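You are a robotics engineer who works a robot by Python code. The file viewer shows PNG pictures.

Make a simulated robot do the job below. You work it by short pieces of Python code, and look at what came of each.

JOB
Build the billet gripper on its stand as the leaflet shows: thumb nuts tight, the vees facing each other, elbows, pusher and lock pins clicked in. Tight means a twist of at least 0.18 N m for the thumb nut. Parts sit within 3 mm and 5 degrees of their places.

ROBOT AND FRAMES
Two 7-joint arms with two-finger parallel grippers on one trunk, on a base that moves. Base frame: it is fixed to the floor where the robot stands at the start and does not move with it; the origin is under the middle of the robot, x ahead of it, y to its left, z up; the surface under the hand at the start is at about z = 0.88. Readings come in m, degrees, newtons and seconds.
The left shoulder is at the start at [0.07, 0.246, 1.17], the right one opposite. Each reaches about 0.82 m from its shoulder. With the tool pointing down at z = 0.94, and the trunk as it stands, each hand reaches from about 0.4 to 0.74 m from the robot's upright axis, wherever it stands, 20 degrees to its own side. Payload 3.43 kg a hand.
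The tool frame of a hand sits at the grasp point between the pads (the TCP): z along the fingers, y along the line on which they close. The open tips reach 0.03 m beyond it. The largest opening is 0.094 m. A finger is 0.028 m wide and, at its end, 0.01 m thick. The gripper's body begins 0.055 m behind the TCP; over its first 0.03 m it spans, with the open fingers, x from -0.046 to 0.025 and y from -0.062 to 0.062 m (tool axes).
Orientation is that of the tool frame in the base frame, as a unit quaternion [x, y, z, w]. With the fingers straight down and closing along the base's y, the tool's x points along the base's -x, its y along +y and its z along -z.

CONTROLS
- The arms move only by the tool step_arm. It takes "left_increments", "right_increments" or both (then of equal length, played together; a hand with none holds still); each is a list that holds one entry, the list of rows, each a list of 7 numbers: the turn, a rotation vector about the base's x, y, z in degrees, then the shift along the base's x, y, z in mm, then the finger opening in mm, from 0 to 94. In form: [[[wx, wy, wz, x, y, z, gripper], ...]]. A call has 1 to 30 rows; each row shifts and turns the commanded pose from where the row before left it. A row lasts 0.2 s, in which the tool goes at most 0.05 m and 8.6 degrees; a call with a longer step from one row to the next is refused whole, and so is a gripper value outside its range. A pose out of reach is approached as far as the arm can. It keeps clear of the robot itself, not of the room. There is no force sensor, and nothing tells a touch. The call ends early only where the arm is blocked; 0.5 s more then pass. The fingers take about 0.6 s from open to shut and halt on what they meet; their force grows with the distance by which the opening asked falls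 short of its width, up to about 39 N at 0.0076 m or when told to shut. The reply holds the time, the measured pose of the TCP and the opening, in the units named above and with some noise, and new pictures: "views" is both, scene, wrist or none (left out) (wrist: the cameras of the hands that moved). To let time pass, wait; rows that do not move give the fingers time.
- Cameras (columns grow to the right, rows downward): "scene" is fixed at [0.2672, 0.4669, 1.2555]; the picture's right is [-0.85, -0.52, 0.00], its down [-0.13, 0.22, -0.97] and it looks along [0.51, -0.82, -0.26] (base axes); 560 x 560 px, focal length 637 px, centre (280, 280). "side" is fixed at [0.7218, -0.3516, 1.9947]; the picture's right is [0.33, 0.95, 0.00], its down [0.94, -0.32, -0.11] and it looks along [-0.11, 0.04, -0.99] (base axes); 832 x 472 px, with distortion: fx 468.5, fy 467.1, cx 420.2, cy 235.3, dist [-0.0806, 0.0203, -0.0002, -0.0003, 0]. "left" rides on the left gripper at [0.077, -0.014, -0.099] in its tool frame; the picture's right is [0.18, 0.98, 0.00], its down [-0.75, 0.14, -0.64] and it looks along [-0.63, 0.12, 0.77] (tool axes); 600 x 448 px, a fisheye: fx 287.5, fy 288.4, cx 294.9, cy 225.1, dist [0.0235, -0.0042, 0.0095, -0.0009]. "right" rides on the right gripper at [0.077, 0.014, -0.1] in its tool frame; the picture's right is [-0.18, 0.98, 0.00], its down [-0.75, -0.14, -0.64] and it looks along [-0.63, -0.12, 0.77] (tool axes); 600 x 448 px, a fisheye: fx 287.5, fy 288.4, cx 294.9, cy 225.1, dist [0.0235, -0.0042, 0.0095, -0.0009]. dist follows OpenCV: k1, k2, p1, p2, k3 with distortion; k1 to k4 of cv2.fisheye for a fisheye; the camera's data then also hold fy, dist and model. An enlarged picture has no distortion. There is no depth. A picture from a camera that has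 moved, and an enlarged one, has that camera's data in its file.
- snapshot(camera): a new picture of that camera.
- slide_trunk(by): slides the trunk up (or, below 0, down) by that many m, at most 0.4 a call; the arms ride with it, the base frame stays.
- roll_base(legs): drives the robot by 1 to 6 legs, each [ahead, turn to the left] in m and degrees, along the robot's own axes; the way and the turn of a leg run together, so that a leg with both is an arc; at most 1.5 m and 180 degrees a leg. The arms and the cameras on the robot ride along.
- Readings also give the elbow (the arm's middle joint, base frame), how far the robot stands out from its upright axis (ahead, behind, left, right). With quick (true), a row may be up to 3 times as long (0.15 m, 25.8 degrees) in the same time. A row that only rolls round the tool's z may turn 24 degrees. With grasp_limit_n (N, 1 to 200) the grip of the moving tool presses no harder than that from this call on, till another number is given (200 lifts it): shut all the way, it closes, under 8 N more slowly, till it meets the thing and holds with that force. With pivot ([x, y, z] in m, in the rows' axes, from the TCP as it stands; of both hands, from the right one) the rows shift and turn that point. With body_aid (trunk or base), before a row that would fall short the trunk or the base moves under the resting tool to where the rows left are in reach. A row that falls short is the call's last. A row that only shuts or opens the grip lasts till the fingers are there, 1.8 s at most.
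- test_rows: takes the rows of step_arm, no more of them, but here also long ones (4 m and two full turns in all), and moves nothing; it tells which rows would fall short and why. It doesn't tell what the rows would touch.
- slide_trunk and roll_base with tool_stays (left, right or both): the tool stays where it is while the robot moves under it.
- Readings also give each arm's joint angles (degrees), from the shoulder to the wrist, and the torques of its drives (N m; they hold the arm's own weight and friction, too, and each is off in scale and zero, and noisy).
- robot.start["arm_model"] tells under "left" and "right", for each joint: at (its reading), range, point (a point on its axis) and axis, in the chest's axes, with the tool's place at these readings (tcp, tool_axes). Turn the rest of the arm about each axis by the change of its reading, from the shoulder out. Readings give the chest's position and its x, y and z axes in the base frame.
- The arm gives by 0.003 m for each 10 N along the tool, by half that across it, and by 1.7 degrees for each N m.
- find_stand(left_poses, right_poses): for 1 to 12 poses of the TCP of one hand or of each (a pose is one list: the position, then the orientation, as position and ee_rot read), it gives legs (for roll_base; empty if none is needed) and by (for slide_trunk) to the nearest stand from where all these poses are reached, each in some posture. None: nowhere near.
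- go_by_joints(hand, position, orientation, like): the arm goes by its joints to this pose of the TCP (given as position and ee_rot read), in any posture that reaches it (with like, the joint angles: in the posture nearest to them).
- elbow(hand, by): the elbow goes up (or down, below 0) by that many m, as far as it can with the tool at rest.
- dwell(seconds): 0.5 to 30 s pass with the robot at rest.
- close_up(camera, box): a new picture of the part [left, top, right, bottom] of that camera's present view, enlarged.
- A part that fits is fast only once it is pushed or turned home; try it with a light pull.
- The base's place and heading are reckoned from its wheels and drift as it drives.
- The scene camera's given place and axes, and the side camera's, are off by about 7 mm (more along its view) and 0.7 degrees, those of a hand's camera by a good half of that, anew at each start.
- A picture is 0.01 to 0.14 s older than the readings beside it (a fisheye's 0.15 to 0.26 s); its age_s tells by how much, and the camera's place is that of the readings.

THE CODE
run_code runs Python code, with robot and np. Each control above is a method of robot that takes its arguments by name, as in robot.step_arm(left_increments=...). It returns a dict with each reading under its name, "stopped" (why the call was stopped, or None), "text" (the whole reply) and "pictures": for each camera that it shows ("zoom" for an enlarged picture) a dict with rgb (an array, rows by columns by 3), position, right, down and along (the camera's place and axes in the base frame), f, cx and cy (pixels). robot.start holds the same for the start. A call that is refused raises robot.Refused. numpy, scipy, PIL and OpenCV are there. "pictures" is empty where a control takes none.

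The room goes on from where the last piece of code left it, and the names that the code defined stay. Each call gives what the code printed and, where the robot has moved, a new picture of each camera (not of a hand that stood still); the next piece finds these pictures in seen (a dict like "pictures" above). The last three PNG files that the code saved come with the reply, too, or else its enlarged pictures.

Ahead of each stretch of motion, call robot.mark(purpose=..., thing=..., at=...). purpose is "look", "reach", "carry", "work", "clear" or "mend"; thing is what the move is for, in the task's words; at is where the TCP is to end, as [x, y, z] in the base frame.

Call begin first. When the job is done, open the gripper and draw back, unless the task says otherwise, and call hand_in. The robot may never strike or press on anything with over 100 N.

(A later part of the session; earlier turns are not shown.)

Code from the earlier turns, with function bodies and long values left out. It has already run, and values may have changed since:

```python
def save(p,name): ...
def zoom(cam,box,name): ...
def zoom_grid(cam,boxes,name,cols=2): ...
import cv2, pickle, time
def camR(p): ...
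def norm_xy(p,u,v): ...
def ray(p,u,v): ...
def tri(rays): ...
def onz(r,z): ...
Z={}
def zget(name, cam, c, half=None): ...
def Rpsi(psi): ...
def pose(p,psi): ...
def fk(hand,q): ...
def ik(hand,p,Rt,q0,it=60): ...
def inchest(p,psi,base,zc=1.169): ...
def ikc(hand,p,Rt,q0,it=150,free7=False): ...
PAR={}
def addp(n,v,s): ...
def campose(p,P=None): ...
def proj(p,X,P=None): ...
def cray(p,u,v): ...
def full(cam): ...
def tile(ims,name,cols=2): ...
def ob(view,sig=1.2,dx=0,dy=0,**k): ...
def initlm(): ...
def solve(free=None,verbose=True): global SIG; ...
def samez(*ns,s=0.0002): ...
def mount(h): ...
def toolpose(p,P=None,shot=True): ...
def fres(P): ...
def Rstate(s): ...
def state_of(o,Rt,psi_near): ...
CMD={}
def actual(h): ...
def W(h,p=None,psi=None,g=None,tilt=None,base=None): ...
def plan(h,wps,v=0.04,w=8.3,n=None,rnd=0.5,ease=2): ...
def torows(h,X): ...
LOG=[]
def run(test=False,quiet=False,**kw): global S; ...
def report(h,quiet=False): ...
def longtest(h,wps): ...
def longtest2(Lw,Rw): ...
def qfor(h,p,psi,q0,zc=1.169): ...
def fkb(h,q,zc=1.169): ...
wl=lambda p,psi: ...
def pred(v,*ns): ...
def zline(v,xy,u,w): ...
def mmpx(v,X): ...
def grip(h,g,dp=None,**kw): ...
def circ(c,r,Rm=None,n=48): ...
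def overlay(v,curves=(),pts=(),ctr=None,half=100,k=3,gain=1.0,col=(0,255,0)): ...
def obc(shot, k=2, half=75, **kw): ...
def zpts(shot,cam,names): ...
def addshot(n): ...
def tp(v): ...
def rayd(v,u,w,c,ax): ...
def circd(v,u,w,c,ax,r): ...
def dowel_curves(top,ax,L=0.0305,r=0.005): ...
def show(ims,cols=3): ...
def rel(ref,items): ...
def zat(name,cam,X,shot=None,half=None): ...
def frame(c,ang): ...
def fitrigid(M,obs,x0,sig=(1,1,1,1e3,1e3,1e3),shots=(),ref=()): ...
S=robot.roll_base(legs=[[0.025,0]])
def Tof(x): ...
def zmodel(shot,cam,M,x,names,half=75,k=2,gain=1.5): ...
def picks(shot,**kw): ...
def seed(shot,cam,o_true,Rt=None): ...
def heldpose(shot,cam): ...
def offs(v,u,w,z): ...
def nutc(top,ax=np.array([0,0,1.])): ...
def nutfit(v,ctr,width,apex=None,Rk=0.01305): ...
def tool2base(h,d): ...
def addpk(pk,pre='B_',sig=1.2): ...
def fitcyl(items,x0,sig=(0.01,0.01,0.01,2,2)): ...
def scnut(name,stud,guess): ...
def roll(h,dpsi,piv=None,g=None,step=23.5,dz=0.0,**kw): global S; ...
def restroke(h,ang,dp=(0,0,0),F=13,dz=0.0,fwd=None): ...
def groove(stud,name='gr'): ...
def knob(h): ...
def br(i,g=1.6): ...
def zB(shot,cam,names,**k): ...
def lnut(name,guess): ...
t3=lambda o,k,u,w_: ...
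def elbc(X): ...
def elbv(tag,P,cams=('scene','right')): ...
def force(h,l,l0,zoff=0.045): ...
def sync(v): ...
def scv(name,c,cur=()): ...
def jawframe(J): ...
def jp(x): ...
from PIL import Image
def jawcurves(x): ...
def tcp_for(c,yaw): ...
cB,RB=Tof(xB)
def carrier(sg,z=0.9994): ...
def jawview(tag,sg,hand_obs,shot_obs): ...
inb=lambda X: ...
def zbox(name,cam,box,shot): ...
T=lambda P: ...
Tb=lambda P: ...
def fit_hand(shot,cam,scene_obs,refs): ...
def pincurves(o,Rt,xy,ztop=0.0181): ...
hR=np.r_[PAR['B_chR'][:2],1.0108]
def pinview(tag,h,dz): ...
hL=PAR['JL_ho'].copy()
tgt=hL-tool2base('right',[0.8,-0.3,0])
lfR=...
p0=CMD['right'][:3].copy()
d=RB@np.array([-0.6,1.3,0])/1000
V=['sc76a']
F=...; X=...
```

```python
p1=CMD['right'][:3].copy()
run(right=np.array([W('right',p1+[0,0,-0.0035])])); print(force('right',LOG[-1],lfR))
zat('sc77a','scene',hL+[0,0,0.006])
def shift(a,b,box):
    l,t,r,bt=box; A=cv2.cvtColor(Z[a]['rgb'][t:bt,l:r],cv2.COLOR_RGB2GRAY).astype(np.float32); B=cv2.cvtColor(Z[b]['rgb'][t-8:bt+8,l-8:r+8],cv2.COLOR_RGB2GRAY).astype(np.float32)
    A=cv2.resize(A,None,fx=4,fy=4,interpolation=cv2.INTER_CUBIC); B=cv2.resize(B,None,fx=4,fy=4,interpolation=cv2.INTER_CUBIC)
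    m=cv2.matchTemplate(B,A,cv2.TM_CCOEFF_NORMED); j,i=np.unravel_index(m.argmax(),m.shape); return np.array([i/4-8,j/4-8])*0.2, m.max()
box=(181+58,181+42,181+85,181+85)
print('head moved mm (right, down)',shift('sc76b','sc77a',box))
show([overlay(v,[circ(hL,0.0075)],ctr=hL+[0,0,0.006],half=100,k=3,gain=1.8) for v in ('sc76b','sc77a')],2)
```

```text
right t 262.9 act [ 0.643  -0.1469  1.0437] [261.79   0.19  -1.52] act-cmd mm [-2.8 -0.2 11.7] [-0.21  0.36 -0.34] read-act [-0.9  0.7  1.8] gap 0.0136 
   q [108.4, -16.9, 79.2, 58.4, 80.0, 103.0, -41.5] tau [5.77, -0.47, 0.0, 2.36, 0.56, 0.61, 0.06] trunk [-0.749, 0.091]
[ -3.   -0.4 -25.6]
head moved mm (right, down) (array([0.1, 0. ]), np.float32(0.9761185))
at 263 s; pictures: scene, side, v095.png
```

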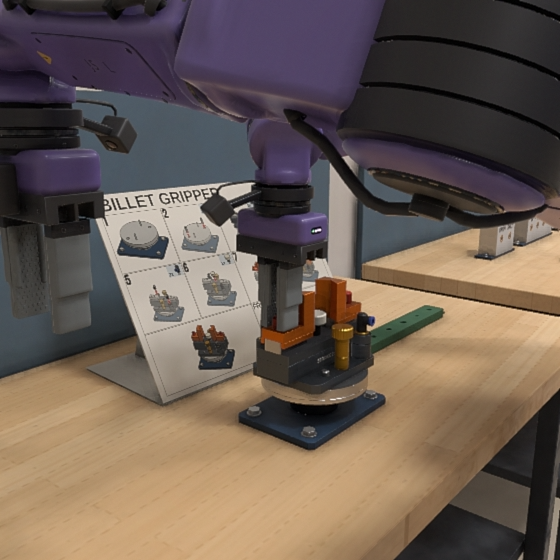

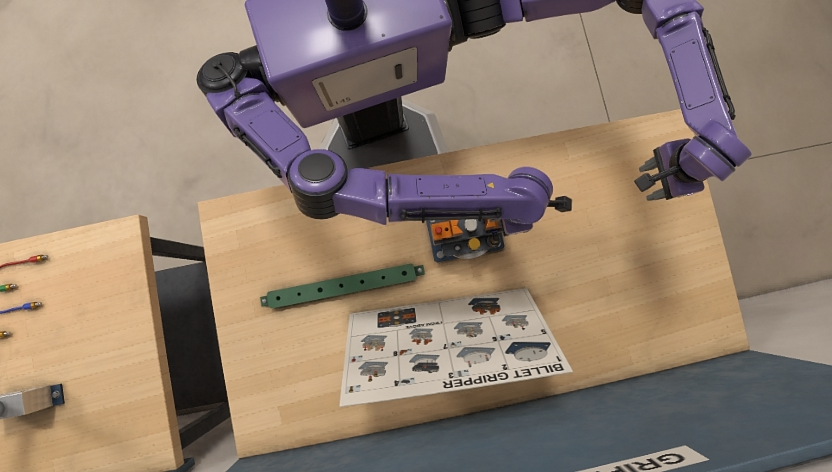

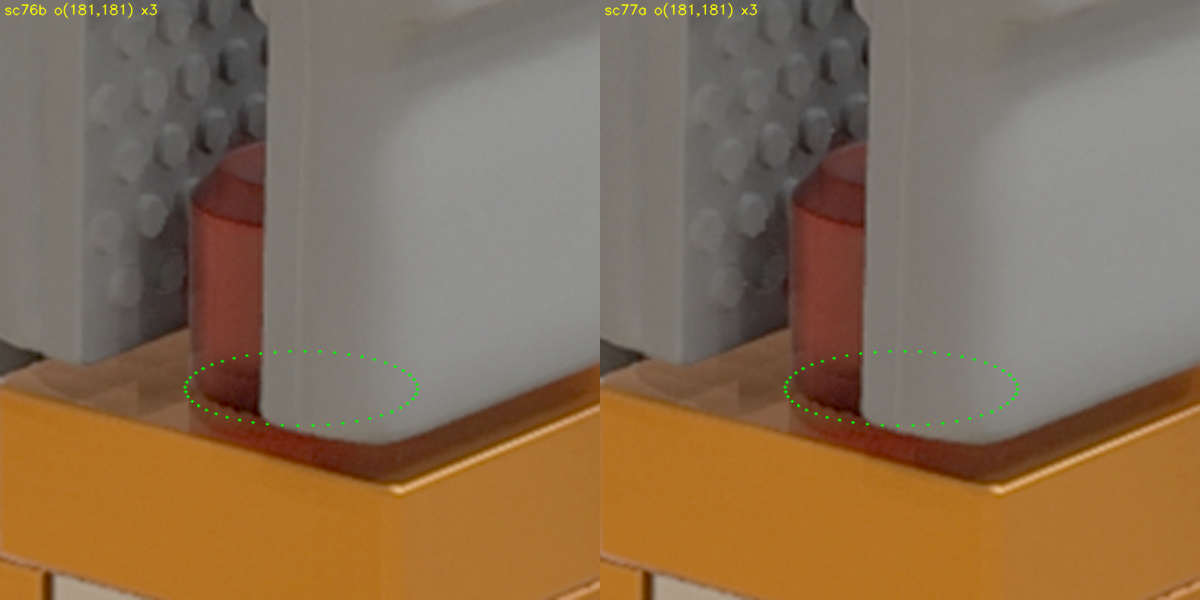

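```python
p2=CMD['right'][:3].copy()
run(right=np.array([W('right',p2+[0,0,z]) for z in (0.005,0.010,0.013)])); F=force('right',LOG[-1],lfR); print(F)
if F[2]<2.5:
    dz=min(0.002,(4.2-F[2])/2.6/1000); run(right=np.array([W('right',CMD['right'][:3]+[0,0,dz])])); F=force('right',LOG[-1],lfR); print(dz,F)
zat('sc77b','scene',hL+[0,0,0.006])
print('head moved mm (right, down)',shift('sc76b','sc77b',box))
show([overlay(v,[circ(hL,0.0075)],ctr=hL+[0,0,0.006],half=100,k=3,gain=1.8) for v in ('sc77a','sc77b')],2)
```

```text
right t 263.8 act [ 0.6423 -0.1459  1.0443] [262.     0.02  -1.12] act-cmd mm [-3.5  0.8 -0.7] [-0.    0.19  0.06] read-act [-0.   0.   1.2] gap 0.0136 
   q [108.7, -16.8, 79.2, 58.9, 80.2, 103.5, -41.7] tau [23.11, 2.72, 5.1, -2.0, 0.17, 0.28, 0.06] trunk [-0.749, 0.091]
[-1.5 -1.   1.9]
right t 264.4 act [ 0.6447 -0.145   1.0439] [262.02  -0.15  -1.04] act-cmd mm [-1.1  1.7 -2. ] [0.02 0.01 0.15] read-act [-2.2 -0.8  1.7] gap 0.0136 
   q [108.7, -17.1, 79.1, 58.4, 80.3, 103.7, -42.0] tau [25.55, 2.84, 5.56, -3.81, -0.01, -0.25, 0.0] trunk [-0.749, 0.091]
0.0008846153846153847 [0.1 0.9 4.7]
head moved mm (right, down) (array([-0.15,  0.  ]), np.float32(0.9781706))
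at 264 s; pictures: scene, side, v096.png
```

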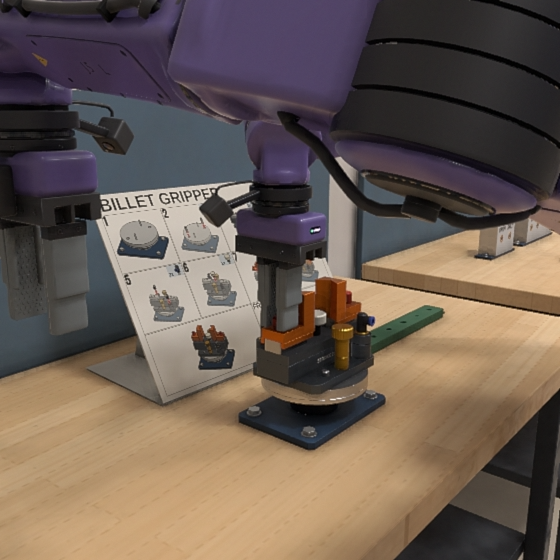

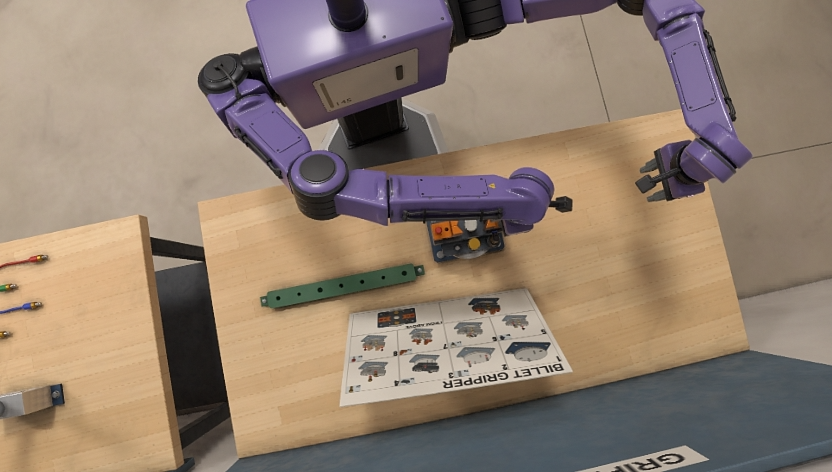

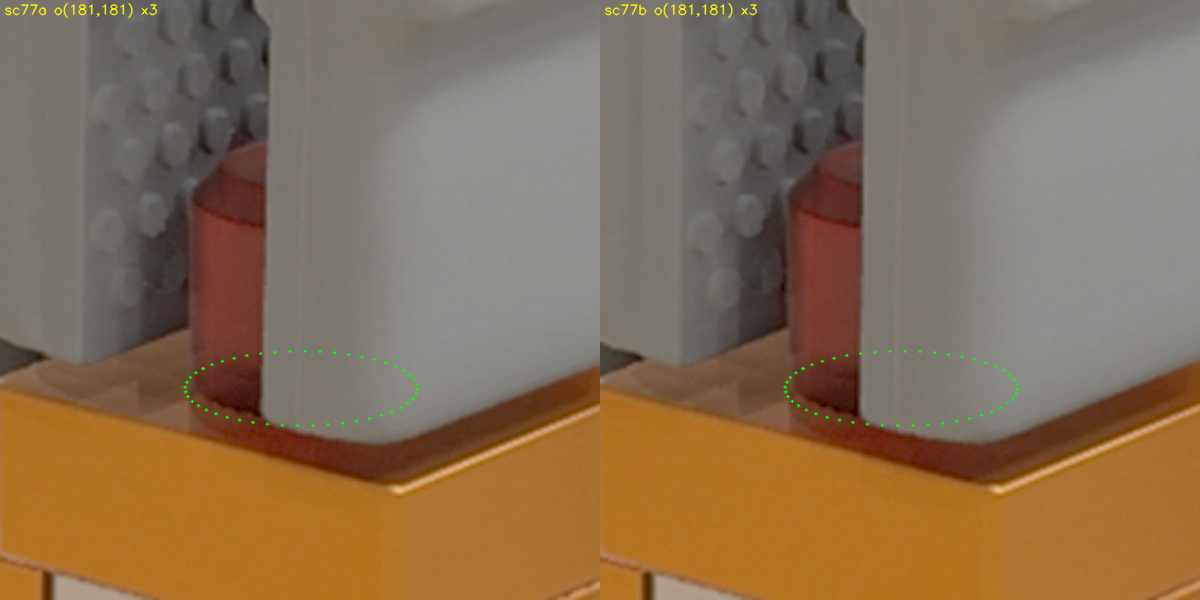

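```python
r0=CMD['right'].copy()
X0=[W('right',r0[:3]+[0,0,-0.002],g=20),W('right',r0[:3]+[0,0,-0.002],g=32),W('right',r0[:3]+[0,0,0.001],g=32),W('right',r0[:3]+[0,0,0.011],g=32)]
sv=CMD['right'].copy(); CMD['right']=X0[-1].copy()
end=[0.57,-0.48,1.14]
X1=plan('right',[W('right',r0[:3]+[0,0,0.075],g=40,tilt=[0,0]),W('right',end,g=70,tilt=[0,0])],v=0.038,rnd=0.7)
CMD['right']=sv
X=np.vstack([X0,X1]); print(X[:,[0,1,2,6]].round(3))
t=robot.test_rows(right_increments=[torows('right',X)])['text']; print(t)
if t.startswith('every row'):
    robot.mark(purpose='clear',thing='second lock pin',at=end)
    run(right=X)
    a=robot.close_up(camera='scene',box=[240,262,400,422])['pictures']['zoom']; a['cam']='scene'; a['shot']=None; Z['fin_scene']=a
    b=robot.close_up(camera='side',box=[400,190,538,268])['pictures']['zoom']; b['cam']='side'; b['shot']=None; Z['fin_side']=b
    Image.fromarray(overlay('fin_scene',k=2,gain=1.5)).save('a1.png'); Image.fromarray(overlay('fin_side',k=1.6,gain=1.4)[::-1,::-1]).save('a2.png')
```

```text
[[ 0.646 -0.147  1.044 20.   ]
 [ 0.646 -0.147  1.044 32.   ]
 [ 0.646 -0.147  1.047 32.   ]
 [ 0.646 -0.147  1.057 32.   ]
 [ 0.646 -0.147  1.069 33.539]
 [ 0.646 -0.147  1.094 36.616]
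 [ 0.643 -0.159  1.118 40.749]
 [ 0.635 -0.192  1.123 44.102]
 [ 0.627 -0.228  1.126 47.34 ]
 [ 0.619 -0.264  1.128 50.577]
 [ 0.611 -0.3    1.13  53.814]
 [ 0.603 -0.336  1.132 57.051]
 [ 0.595 -0.372  1.134 60.288]
 [ 0.586 -0.408  1.136 63.526]
 [ 0.578 -0.444  1.138 66.763]
 [ 0.573 -0.468  1.139 68.921]
 [ 0.57  -0.48   1.14  70.   ]]
every row is in reach
right t 268.3 act [ 0.5668 -0.4793  1.1415] [262.14  -0.02  -0.06] act-cmd mm [-3.2  0.7  1.5] [ 0.14 -0.02 -0.06] read-act [-0.1 -1.4 -0.4] gap 0.0703 
   q [127.0, 51.9, 80.2, 121.0, 80.0, 117.1, -53.4] tau [17.26, -1.37, 4.72, -3.09, -0.04, 0.11, 0.02] trunk [-0.749, 0.091]
at 268 s; pictures: scene, right, side, a1.png, a2.png
```

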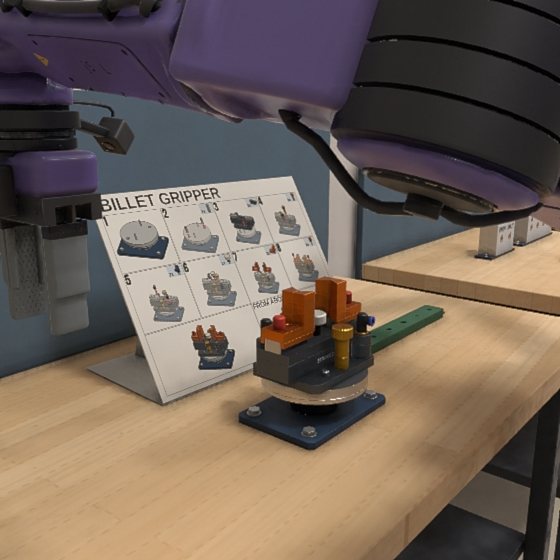

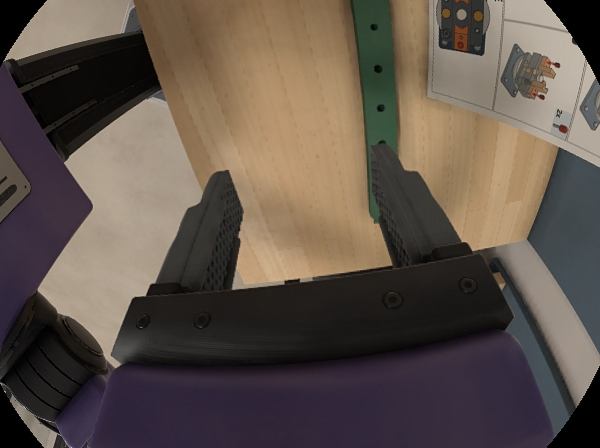

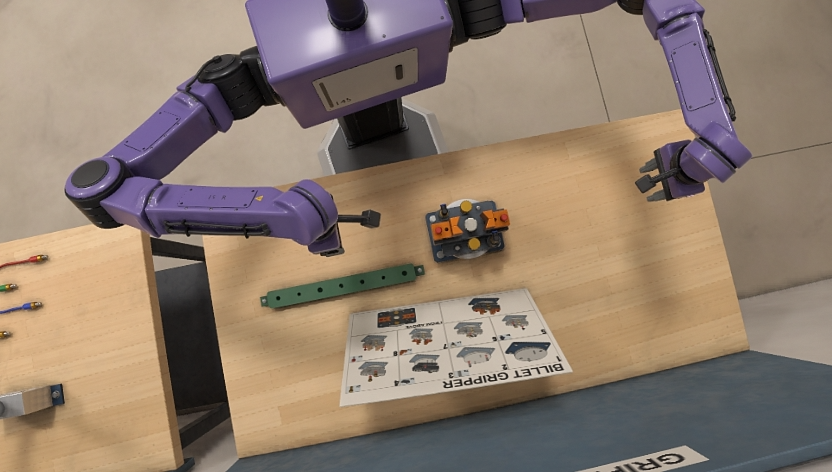

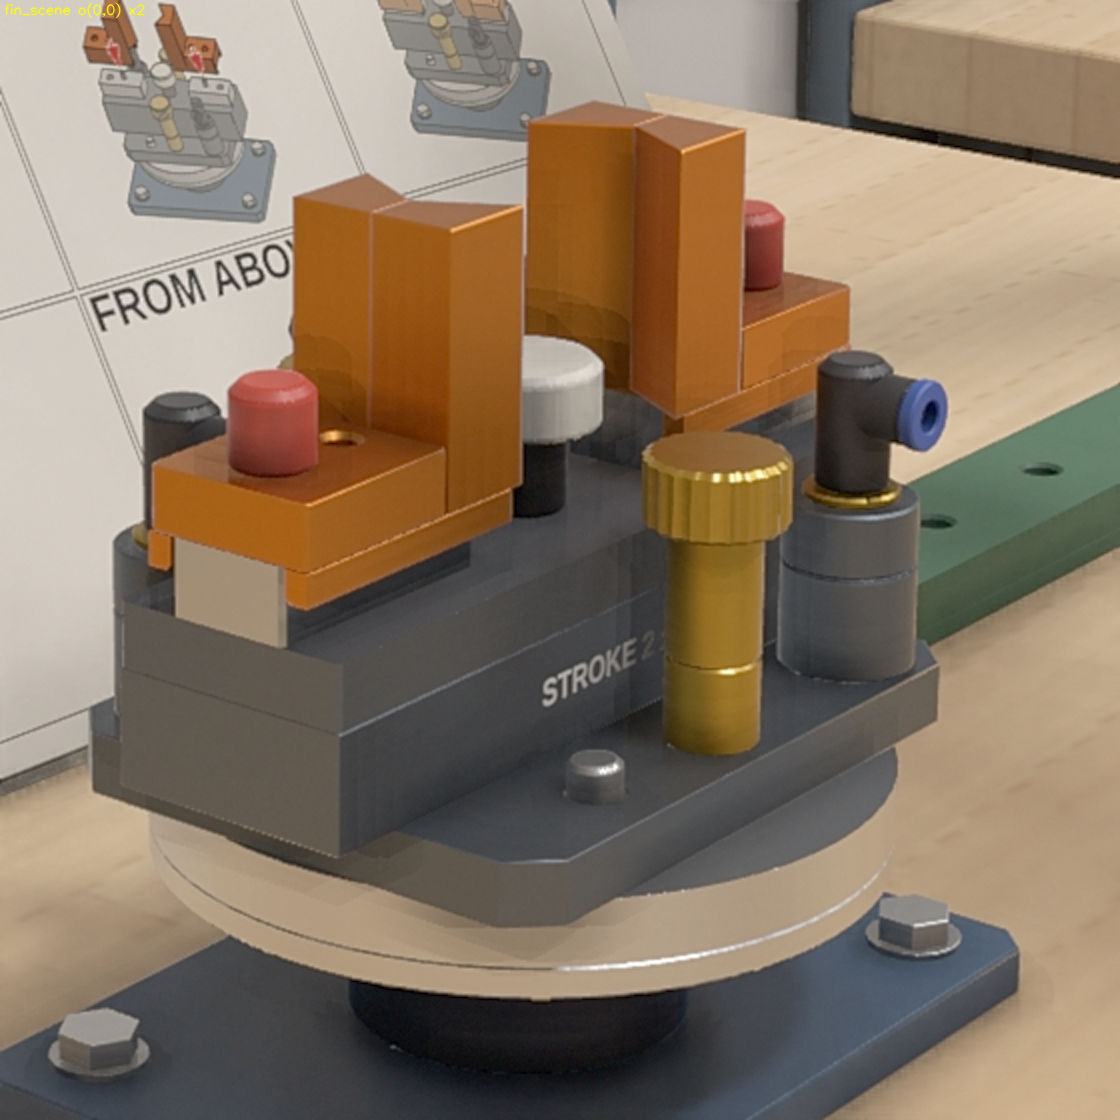

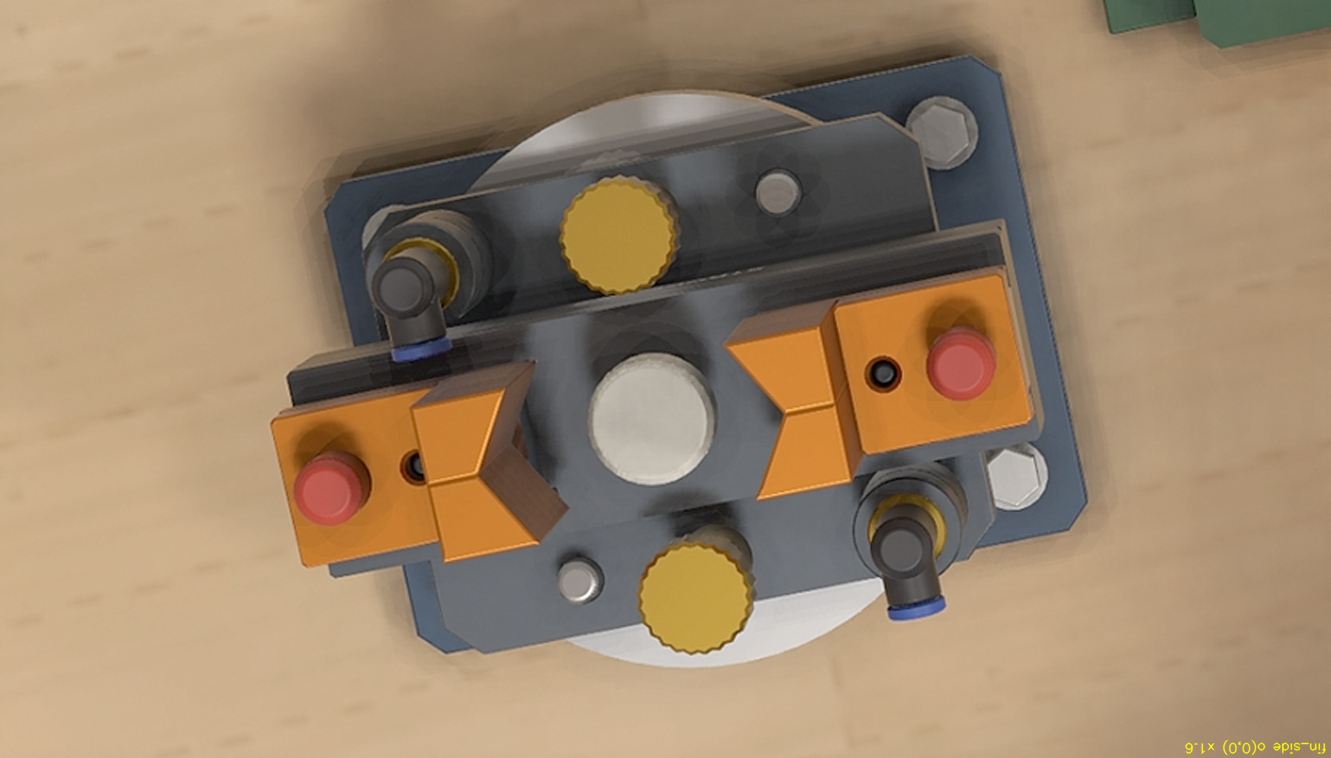

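```python
T={'pinL':np.r_[hL[:2],1.0258],'pinR':np.r_[hR[:2],1.0258],'elbN':np.r_[PAR['B_portN'][:2],1.008],'elbF':np.r_[PAR['B_portF'][:2],1.008],'pusher':np.r_[PAR['B_bctr'][:2],1.012],'nutN':np.r_[PAR['B_bshN'][:2],1.004]}
Rr={'pinL':0.0055,'pinR':0.0055,'elbN':0.005,'elbF':0.005,'pusher':0.0115,'nutN':0.0105}
ims=[]
for k,X in T.items():
    zat('f_'+k,'scene',X); ims.append(overlay('f_'+k,[circ(X,Rr[k])],ctr=X-[0,0,0.008],half=100,k=2,gain=1.6))
show(ims,3)
print(S['left_finger_gap'],S['right_finger_gap'])
```

```text
0.0482 0.0703
at 268 s; pictures: v097.png
```

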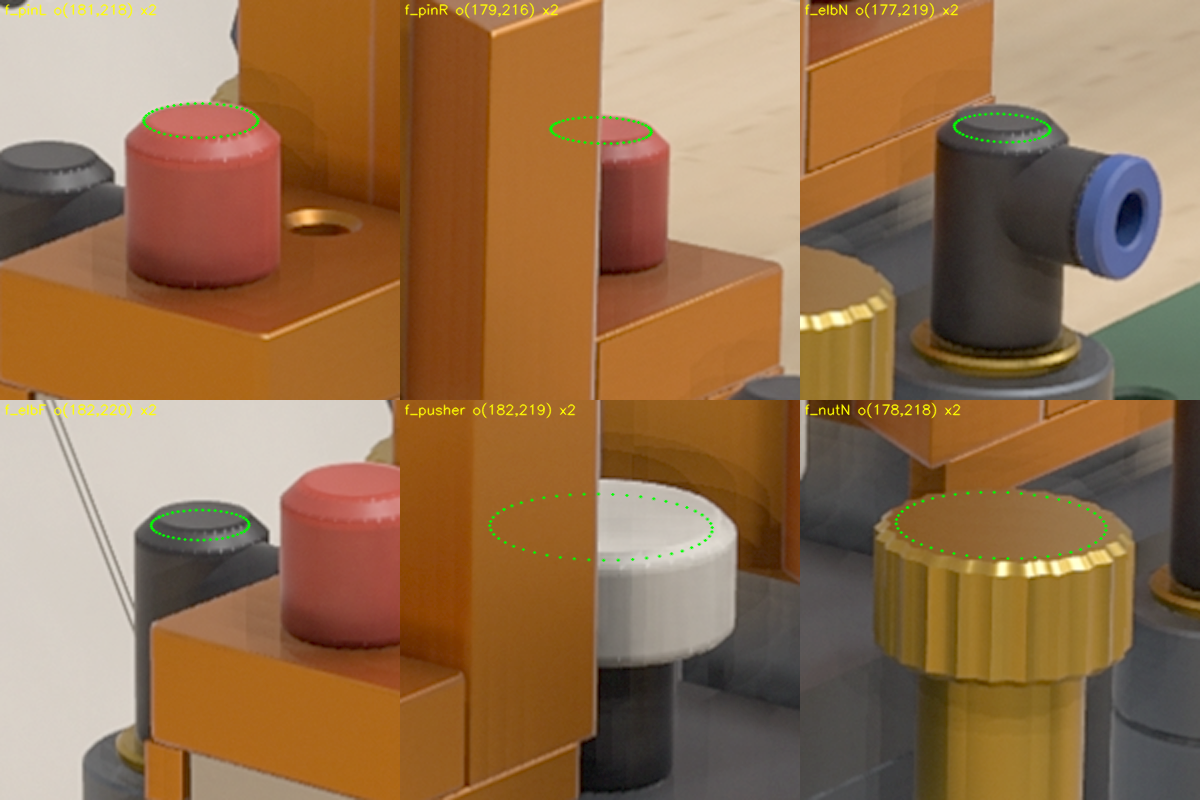

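Request:
hand_in()

```text
Handed in.
```

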